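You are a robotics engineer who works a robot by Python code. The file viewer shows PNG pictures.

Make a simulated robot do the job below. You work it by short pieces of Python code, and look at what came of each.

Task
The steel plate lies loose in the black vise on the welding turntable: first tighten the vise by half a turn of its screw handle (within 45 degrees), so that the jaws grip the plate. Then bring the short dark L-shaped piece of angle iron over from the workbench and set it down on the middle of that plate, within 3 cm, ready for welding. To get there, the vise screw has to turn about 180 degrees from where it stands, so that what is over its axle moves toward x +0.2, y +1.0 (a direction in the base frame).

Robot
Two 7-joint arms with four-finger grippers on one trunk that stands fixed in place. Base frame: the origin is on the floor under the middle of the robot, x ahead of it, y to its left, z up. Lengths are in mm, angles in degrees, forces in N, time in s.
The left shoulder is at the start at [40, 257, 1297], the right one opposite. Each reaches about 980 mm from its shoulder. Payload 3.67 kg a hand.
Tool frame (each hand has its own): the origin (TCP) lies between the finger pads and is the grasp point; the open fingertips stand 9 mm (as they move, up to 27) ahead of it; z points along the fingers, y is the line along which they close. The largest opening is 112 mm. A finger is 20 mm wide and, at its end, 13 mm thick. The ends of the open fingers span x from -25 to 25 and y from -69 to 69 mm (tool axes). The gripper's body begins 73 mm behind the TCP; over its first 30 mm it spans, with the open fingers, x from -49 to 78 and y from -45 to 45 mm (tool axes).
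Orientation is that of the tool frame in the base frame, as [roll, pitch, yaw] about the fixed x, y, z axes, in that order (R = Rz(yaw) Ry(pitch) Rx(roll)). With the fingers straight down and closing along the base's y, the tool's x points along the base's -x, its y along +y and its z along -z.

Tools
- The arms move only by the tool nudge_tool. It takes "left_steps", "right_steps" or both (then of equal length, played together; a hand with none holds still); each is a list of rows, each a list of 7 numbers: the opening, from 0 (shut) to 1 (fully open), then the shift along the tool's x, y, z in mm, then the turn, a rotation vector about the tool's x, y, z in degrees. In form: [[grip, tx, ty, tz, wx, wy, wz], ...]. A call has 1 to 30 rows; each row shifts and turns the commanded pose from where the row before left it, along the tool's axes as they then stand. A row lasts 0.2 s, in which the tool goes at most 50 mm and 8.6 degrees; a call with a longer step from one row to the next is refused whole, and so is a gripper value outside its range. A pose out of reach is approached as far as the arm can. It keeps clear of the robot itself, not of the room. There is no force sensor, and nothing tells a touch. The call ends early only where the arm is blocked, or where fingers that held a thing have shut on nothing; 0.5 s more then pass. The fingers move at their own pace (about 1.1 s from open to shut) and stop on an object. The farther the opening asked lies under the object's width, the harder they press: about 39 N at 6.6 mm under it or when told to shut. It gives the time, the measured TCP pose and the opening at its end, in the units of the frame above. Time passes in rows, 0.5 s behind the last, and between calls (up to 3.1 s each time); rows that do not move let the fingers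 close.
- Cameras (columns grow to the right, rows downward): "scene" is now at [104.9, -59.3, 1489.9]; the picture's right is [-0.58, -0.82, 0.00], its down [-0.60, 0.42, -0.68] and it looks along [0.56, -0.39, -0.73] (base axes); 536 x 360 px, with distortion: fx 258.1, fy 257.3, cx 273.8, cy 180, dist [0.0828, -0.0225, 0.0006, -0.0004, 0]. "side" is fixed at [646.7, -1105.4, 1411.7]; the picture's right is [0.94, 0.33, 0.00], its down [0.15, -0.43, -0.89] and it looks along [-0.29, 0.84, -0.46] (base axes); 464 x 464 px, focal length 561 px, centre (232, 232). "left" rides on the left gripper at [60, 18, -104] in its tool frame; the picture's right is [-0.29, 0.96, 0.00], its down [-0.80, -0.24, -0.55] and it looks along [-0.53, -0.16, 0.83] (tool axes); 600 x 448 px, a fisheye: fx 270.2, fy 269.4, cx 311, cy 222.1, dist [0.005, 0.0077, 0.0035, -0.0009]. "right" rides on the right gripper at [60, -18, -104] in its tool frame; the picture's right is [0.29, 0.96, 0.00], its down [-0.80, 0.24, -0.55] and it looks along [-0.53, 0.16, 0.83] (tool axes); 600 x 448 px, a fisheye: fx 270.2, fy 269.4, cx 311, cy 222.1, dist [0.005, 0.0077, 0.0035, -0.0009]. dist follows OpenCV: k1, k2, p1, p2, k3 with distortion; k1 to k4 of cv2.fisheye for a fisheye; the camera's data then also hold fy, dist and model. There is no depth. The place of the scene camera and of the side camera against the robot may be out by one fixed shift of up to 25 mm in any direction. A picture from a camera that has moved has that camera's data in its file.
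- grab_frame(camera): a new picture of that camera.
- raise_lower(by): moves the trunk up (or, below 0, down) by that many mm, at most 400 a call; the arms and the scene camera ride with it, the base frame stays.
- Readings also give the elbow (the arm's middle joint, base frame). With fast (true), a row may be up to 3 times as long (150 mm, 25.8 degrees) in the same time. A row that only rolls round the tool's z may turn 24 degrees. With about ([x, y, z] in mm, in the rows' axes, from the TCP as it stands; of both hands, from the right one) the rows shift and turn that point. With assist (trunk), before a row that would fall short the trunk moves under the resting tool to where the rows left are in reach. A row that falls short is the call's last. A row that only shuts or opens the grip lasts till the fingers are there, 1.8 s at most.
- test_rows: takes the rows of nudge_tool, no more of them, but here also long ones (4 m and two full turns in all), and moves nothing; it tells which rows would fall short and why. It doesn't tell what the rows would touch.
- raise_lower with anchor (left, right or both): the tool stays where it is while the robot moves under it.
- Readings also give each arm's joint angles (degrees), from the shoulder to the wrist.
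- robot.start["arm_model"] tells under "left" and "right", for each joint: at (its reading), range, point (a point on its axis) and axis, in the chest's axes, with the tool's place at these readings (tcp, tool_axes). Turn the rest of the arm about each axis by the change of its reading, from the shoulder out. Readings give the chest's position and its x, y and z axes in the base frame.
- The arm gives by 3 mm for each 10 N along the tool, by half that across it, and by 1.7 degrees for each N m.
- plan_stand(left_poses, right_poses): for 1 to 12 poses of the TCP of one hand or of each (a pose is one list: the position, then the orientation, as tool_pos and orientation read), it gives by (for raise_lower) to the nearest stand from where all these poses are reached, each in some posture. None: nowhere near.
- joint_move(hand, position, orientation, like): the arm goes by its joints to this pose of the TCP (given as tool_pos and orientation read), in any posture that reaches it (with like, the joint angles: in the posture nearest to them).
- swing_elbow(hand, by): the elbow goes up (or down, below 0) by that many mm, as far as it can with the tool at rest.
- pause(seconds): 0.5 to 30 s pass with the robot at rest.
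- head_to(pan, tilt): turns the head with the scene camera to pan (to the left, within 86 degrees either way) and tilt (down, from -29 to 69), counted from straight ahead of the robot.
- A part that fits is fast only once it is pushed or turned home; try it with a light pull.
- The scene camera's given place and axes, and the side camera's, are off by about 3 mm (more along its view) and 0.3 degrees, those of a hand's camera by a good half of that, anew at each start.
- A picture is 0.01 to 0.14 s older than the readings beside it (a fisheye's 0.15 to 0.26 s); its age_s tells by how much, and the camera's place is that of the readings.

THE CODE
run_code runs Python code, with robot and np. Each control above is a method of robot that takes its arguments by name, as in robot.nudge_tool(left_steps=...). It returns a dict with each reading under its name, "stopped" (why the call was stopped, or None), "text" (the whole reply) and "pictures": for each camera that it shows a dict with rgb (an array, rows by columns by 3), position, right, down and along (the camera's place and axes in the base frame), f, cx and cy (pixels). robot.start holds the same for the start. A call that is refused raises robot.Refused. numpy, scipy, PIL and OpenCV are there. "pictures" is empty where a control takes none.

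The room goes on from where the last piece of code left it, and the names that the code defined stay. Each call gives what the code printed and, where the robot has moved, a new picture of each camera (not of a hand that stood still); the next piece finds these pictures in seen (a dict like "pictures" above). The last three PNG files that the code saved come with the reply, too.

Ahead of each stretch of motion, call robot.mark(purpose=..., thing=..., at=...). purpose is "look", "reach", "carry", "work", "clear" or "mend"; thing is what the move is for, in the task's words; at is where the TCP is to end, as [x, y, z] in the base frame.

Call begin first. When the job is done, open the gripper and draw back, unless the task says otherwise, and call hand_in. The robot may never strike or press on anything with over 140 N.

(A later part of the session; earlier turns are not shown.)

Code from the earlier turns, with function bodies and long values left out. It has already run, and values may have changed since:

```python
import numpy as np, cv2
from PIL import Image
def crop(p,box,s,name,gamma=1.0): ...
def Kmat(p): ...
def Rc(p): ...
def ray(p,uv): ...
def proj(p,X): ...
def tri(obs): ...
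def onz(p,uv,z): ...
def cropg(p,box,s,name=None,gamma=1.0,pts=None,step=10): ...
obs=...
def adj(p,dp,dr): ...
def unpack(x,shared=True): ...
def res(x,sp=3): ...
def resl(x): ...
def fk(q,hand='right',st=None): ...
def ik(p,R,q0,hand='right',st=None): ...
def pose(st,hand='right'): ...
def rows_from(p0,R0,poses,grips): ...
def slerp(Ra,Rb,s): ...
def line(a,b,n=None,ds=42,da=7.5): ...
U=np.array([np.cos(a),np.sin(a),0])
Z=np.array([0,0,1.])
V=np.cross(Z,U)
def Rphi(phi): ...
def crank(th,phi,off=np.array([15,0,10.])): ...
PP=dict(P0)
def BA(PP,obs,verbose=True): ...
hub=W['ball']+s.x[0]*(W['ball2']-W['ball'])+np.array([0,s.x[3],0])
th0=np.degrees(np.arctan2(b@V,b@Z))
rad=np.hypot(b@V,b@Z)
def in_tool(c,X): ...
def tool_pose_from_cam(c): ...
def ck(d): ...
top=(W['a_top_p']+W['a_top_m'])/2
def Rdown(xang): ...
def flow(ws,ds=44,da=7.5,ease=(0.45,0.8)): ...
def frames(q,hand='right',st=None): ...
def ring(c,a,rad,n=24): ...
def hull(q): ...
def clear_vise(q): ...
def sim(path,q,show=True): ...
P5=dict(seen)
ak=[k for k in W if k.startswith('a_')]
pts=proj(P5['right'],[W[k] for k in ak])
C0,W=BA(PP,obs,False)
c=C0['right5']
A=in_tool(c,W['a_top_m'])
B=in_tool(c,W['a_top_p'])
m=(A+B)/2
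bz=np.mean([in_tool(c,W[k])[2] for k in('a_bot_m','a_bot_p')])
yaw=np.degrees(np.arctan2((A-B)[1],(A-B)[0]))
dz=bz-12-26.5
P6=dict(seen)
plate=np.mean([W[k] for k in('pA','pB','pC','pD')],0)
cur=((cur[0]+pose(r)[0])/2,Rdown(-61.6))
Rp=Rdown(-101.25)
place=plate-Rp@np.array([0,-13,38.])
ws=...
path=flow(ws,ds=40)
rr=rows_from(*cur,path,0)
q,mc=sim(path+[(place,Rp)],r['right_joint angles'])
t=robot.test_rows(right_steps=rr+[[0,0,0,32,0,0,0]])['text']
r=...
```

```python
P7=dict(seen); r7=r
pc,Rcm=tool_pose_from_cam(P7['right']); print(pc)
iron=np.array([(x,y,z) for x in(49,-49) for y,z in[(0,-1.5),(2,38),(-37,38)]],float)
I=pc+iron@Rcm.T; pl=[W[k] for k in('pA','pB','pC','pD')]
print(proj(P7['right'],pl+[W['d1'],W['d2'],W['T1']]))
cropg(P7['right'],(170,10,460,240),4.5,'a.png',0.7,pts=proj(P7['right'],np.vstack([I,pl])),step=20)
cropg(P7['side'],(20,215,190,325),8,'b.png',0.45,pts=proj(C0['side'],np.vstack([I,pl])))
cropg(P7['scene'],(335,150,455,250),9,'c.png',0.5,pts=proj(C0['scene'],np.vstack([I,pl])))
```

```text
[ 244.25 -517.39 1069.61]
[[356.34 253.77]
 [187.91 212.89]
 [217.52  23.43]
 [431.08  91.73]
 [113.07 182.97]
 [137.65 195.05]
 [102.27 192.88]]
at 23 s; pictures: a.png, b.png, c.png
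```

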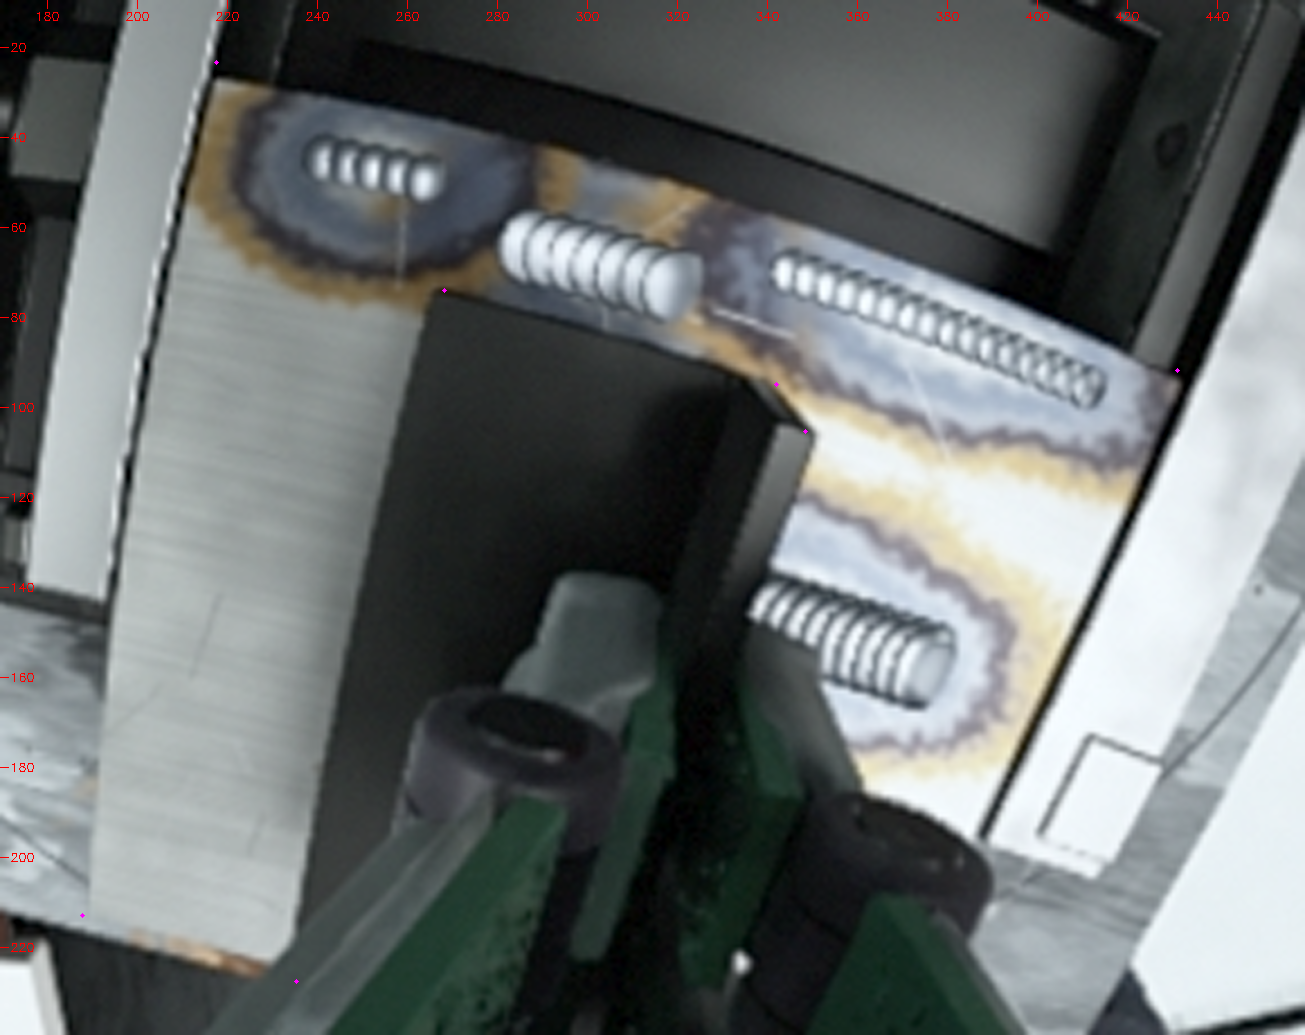

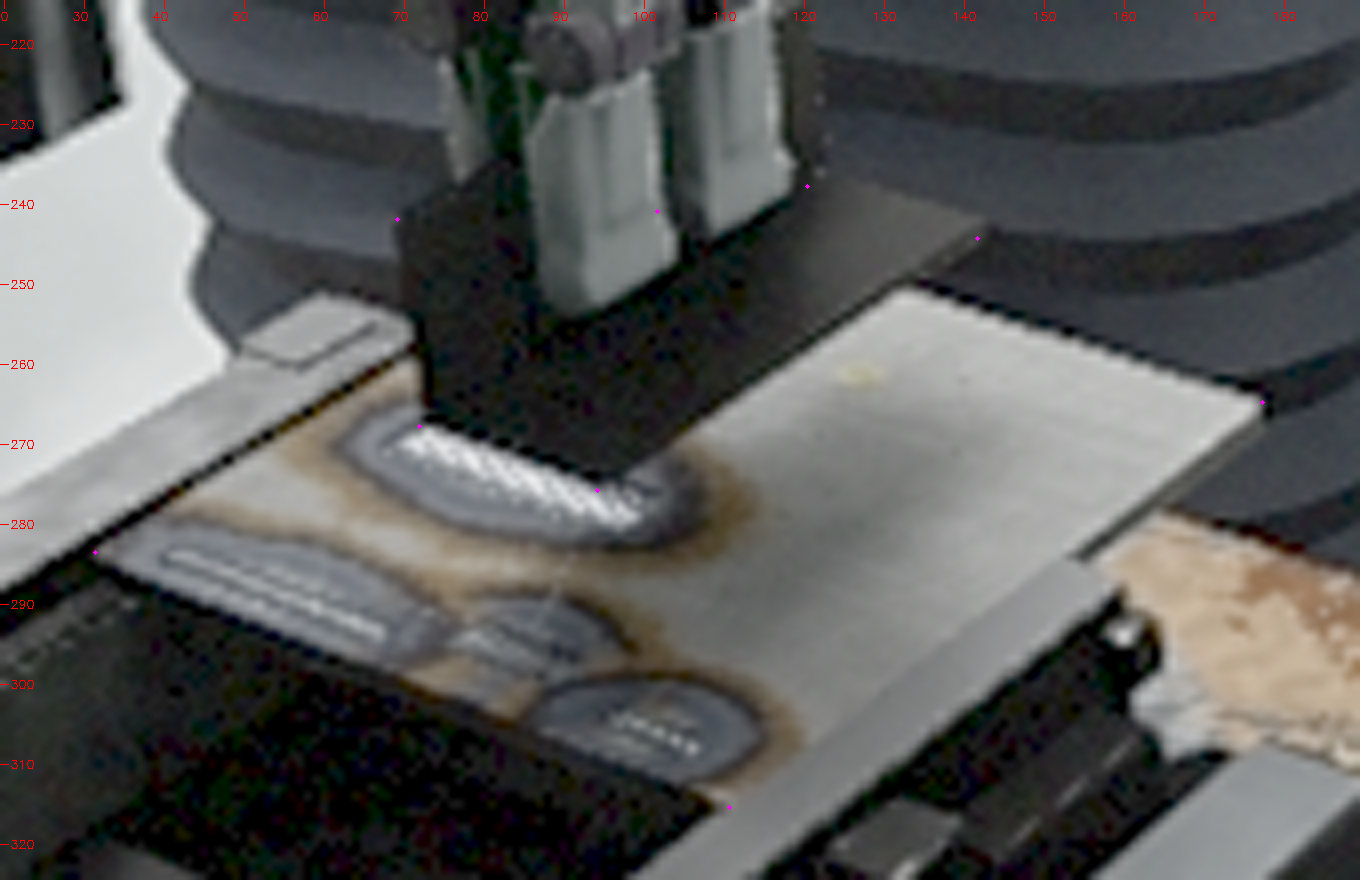

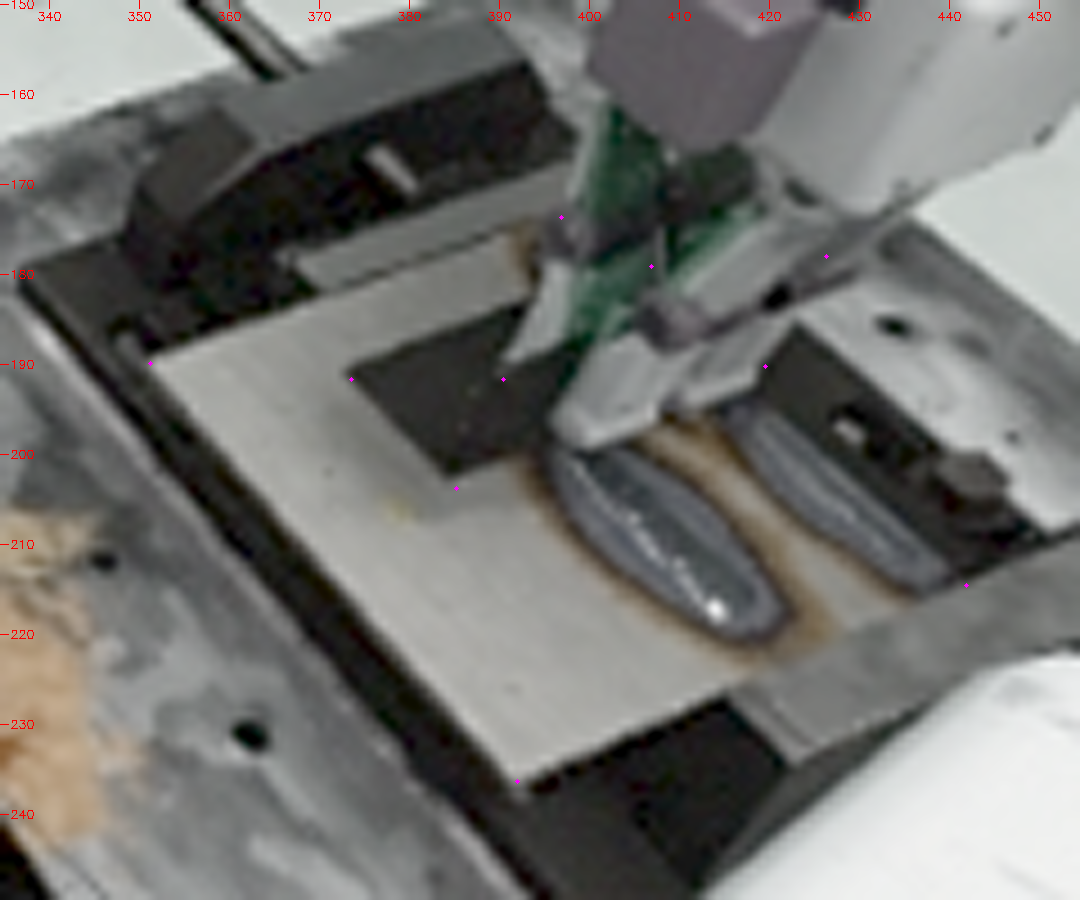

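```python
robot.mark(purpose='carry',thing='angle iron',at=place.round(1).tolist())
r=robot.nudge_tool(right_steps=[[0,-0.5,2,12,0,0,0],[0,-0.5,2,12,0,0,0],[0,0,0,6.5,0,0,0],[0,0,0,3,0,0,0]]); print(r['text'])
```

```text
t: 23.9
left_tool_pos: [479.4, 290.5, 1185.6]
left_orientation: [179.9, -0.1, -179.9]
left_gripper_width: 112.1
left_joint angles: [90.4, 67.2, -74.6, 116.6, 97.3, -104.0, 50.4]
left_elbow: [204.7, 566.4, 1308.0]
right_tool_pos: [242.7, -514.3, 1039.3]
right_orientation: [179.9, 0.0, -100.9]
right_gripper_width: 3.9
right_joint angles: [63.5, 130.2, -80.0, 138.9, 93.3, -70.3, -69.5]
right_elbow: [-137.8, -545.4, 1394.8]
right joints allow a turn about the tool's z of: [240.0, -100.0]
trunk travel left (down, up): [-418.0, 96.0]
chest position: [3.7, -0.4, 1296.9]
chest axes: [[1.0, -0.0001, -0.0023], [0.0001, 1.0, 0.0004], [0.0023, -0.0004, 1.0]]
head pan, tilt: [-35.3, 46.7]
at 24 s; pictures: scene, right, side
```

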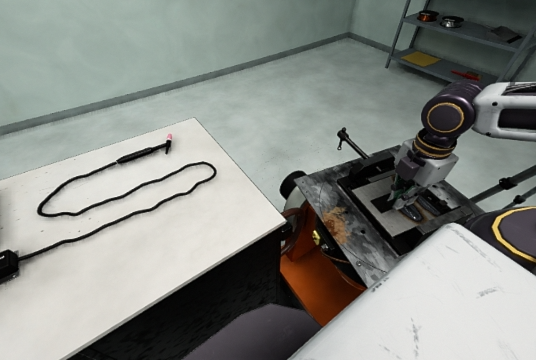

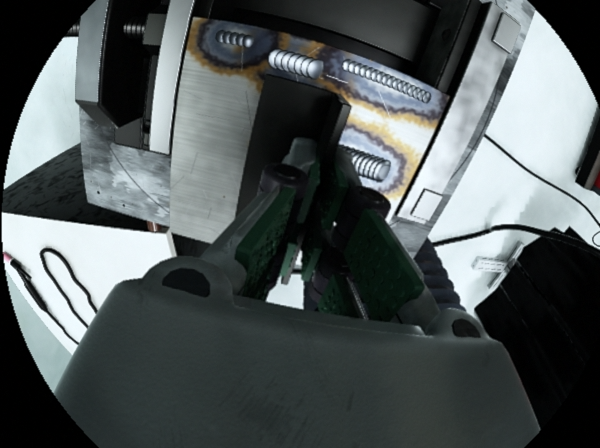

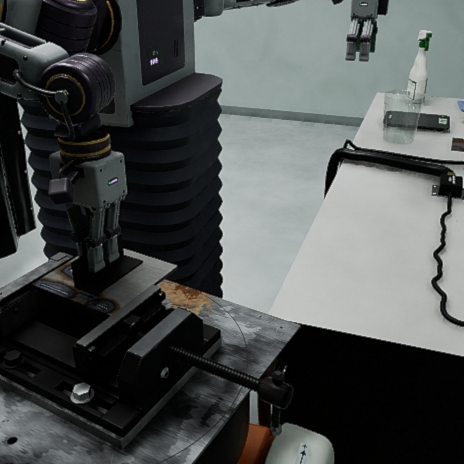

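```python
P8=dict(seen); r8=r
pc,Rcm=tool_pose_from_cam(P8['right']); print(pc)
I=pc+iron@Rcm.T; I0=I.copy(); I0[[1,2,4,5],2]=plate[2]
a=cropg(P7['right'],(240,55,380,160),5,None,0.7,step=20); b=cropg(P8['right'],(240,55,380,160),5,None,0.7,step=20)
Image.fromarray(np.hstack([a,b])).save('a.png')
cropg(P8['side'],(20,215,190,325),8,'b.png',0.45,pts=proj(C0['side'],np.vstack([I0,pl])))
cropg(P8['scene'],(335,150,455,250),9,'c.png',0.5,pts=proj(C0['scene'],np.vstack([I0,pl])))
```

```text
[ 240.61 -514.9  1037.48]
at 24 s; pictures: a.png, b.png, c.png
```

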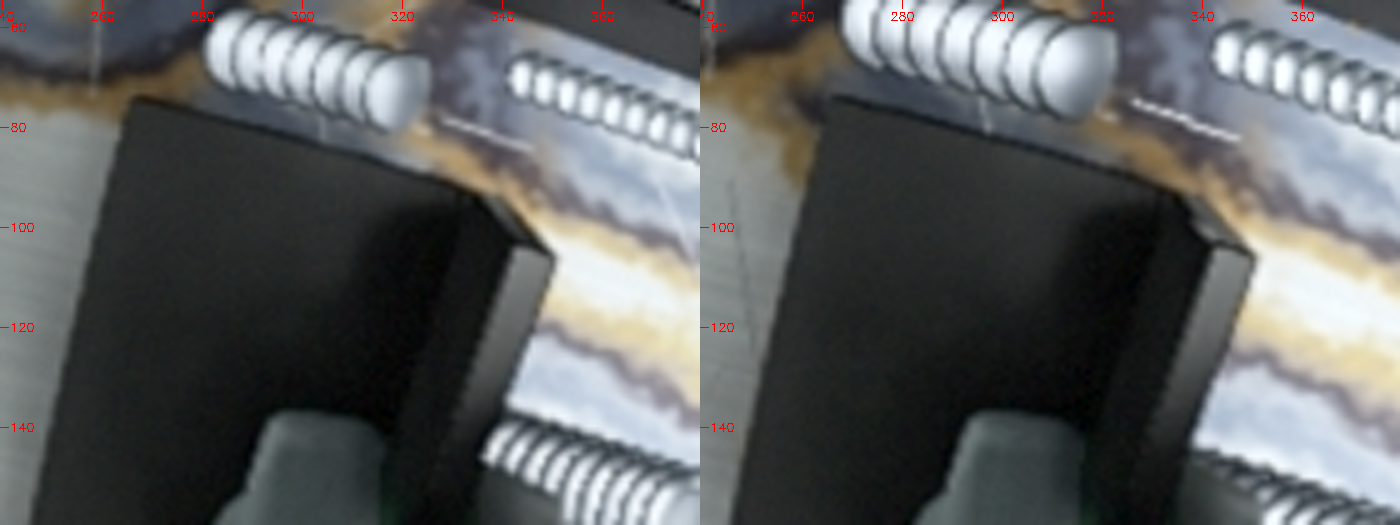

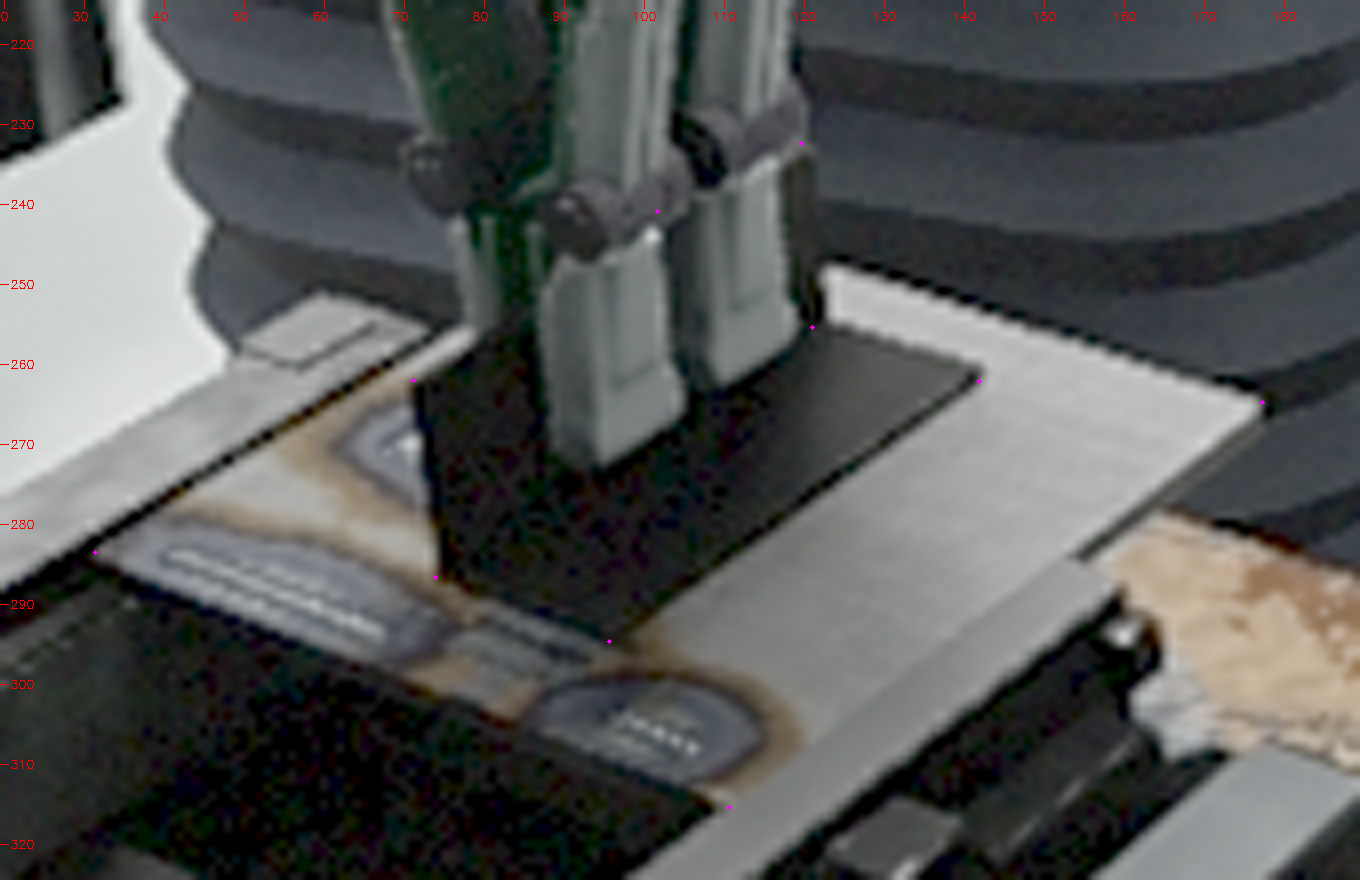

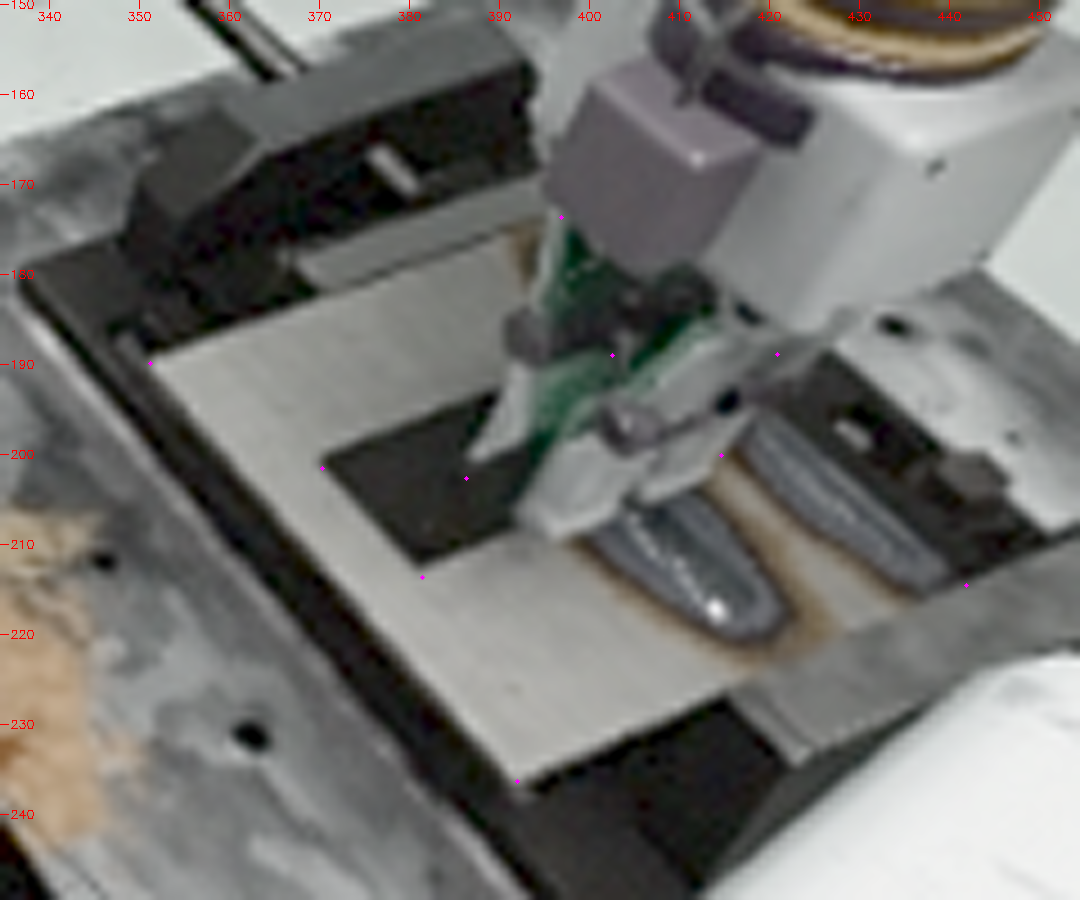

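```python
cur=(pc,Rp); ws=[cur,(pc+[0,0,60],Rp),(pc+[40,-8,160],Rp)]
path=flow(ws,ds=42,ease=(0.5,))
rr=[[0.35,0,0,0,0,0,0]]+rows_from(*cur,path,[0.4,0.6]+[1.0]*(len(path)-2))
t=robot.test_rows(right_steps=rr)['text']; print(t)
if t.startswith('every row'):
    robot.mark(purpose='clear',thing='angle iron',at=path[-1][0].round(1).tolist())
    r=robot.nudge_tool(right_steps=rr); print(r['text'])
```

```text
every row is in reach
t: 26.2
left_tool_pos: [479.4, 290.2, 1185.4]
left_orientation: [179.9, -0.1, -179.9]
left_gripper_width: 112.1
left_joint angles: [90.4, 67.2, -74.5, 116.6, 97.3, -104.1, 50.4]
left_elbow: [205.7, 569.0, 1307.0]
right_tool_pos: [279.8, -525.9, 1194.4]
right_orientation: [179.9, 0.0, -100.9]
right_gripper_width: 111.7
right_joint angles: [67.7, 125.4, -56.0, 130.4, 109.7, -93.2, -69.7]
right_elbow: [-120.8, -560.1, 1386.2]
right joints allow a turn about the tool's z of: [250.0, -100.0]
trunk travel left (down, up): [-418.0, 96.0]
chest position: [4.1, -0.7, 1296.3]
chest axes: [[1.0, -0.0001, -0.0026], [0.0001, 1.0, 0.0007], [0.0026, -0.0007, 1.0]]
head pan, tilt: [-35.3, 46.7]
at 26 s; pictures: scene, right, side
```

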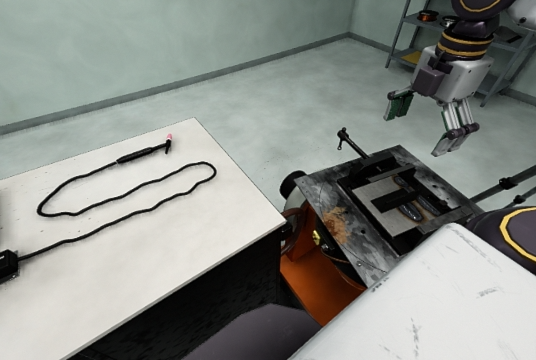

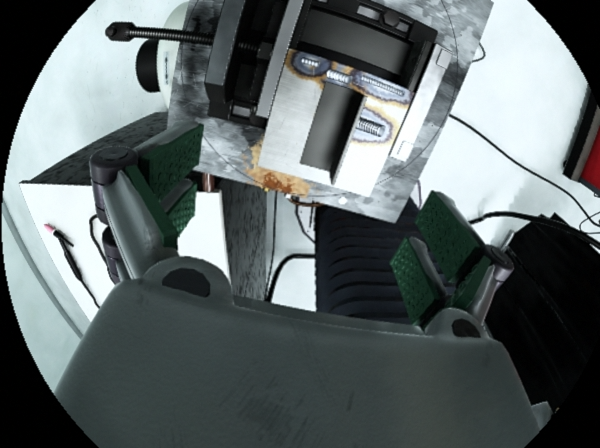

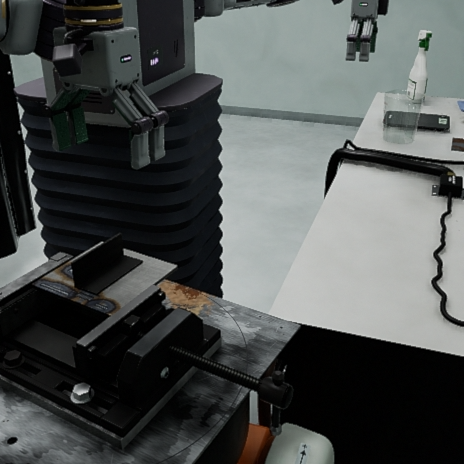

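```python
P9=dict(seen)
mid=(onz(C0['side'],(74.5,286.5),plate[2])+onz(C0['side'],(142.5,262),plate[2]))/2; print('iron middle',mid,'off',np.linalg.norm(mid-plate))
t=np.radians(th0+180); e=np.cos(t)*Z+np.sin(t)*V; h2=hub-2*U; hp=[h2+rad*e,h2-24*e]
cropg(P9['side'],(20,215,190,325),7,'a.png',0.5,pts=np.vstack([[(74.5,286.5),(142.5,262)],proj(C0['side'],pl+[plate])]))
a=cropg(P9['scene'],(320,112,370,162),12,None,0.6,pts=proj(C0['scene'],hp)); b=cropg(P9['side'],(230,350,330,450),6,None,0.5,pts=proj(C0['side'],hp),step=20)
Image.fromarray(np.hstack([a,b])).save('b.png')
```

```text
iron middle [ 258.36 -517.55  999.84] off 5.145904897710504
at 26 s; pictures: a.png, b.png
```

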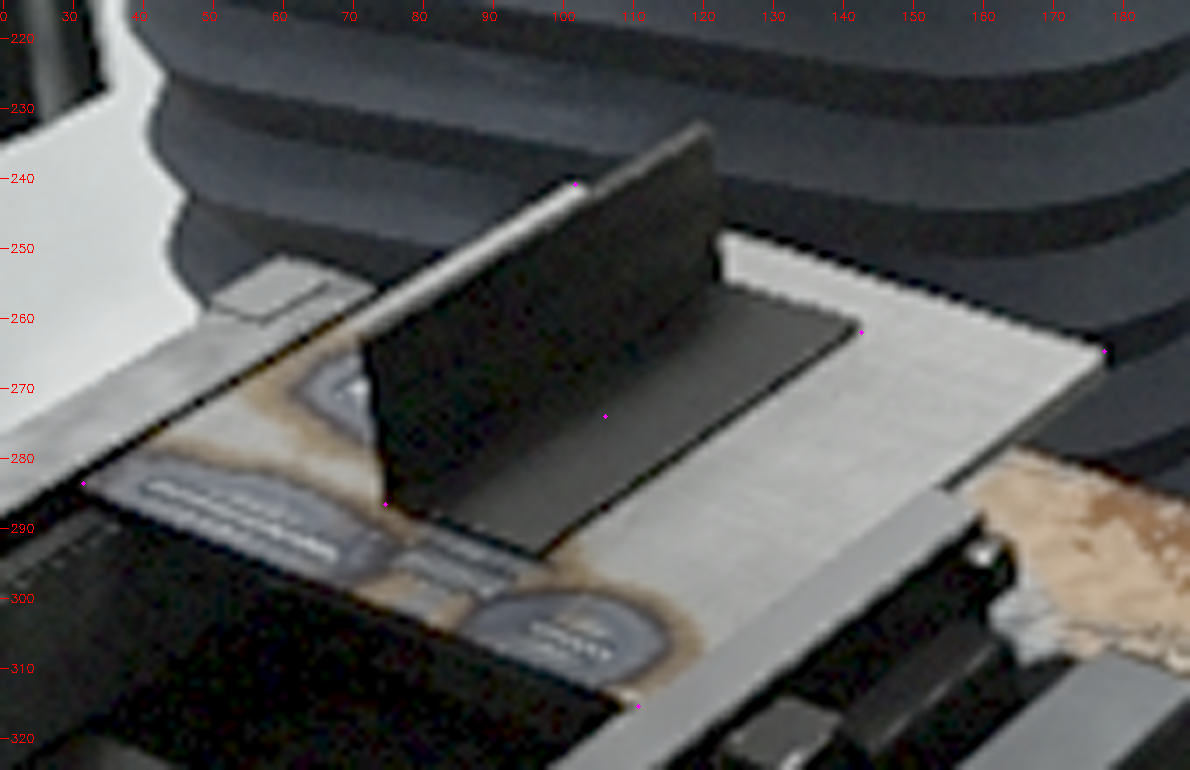

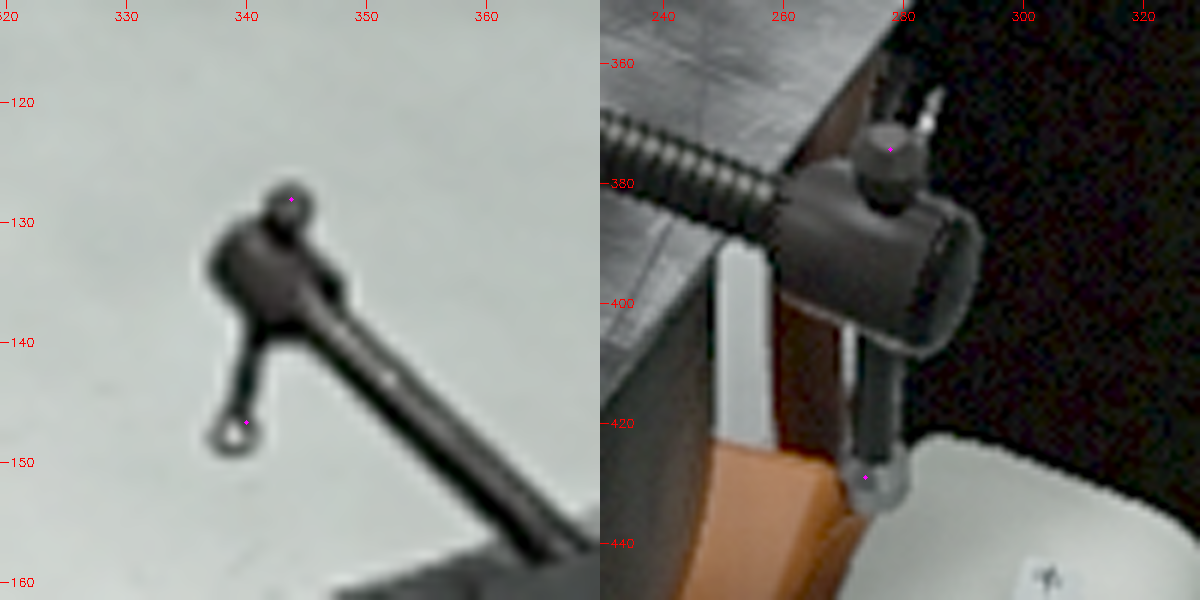

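Request:
hand_in()

```text
Handed in.
```

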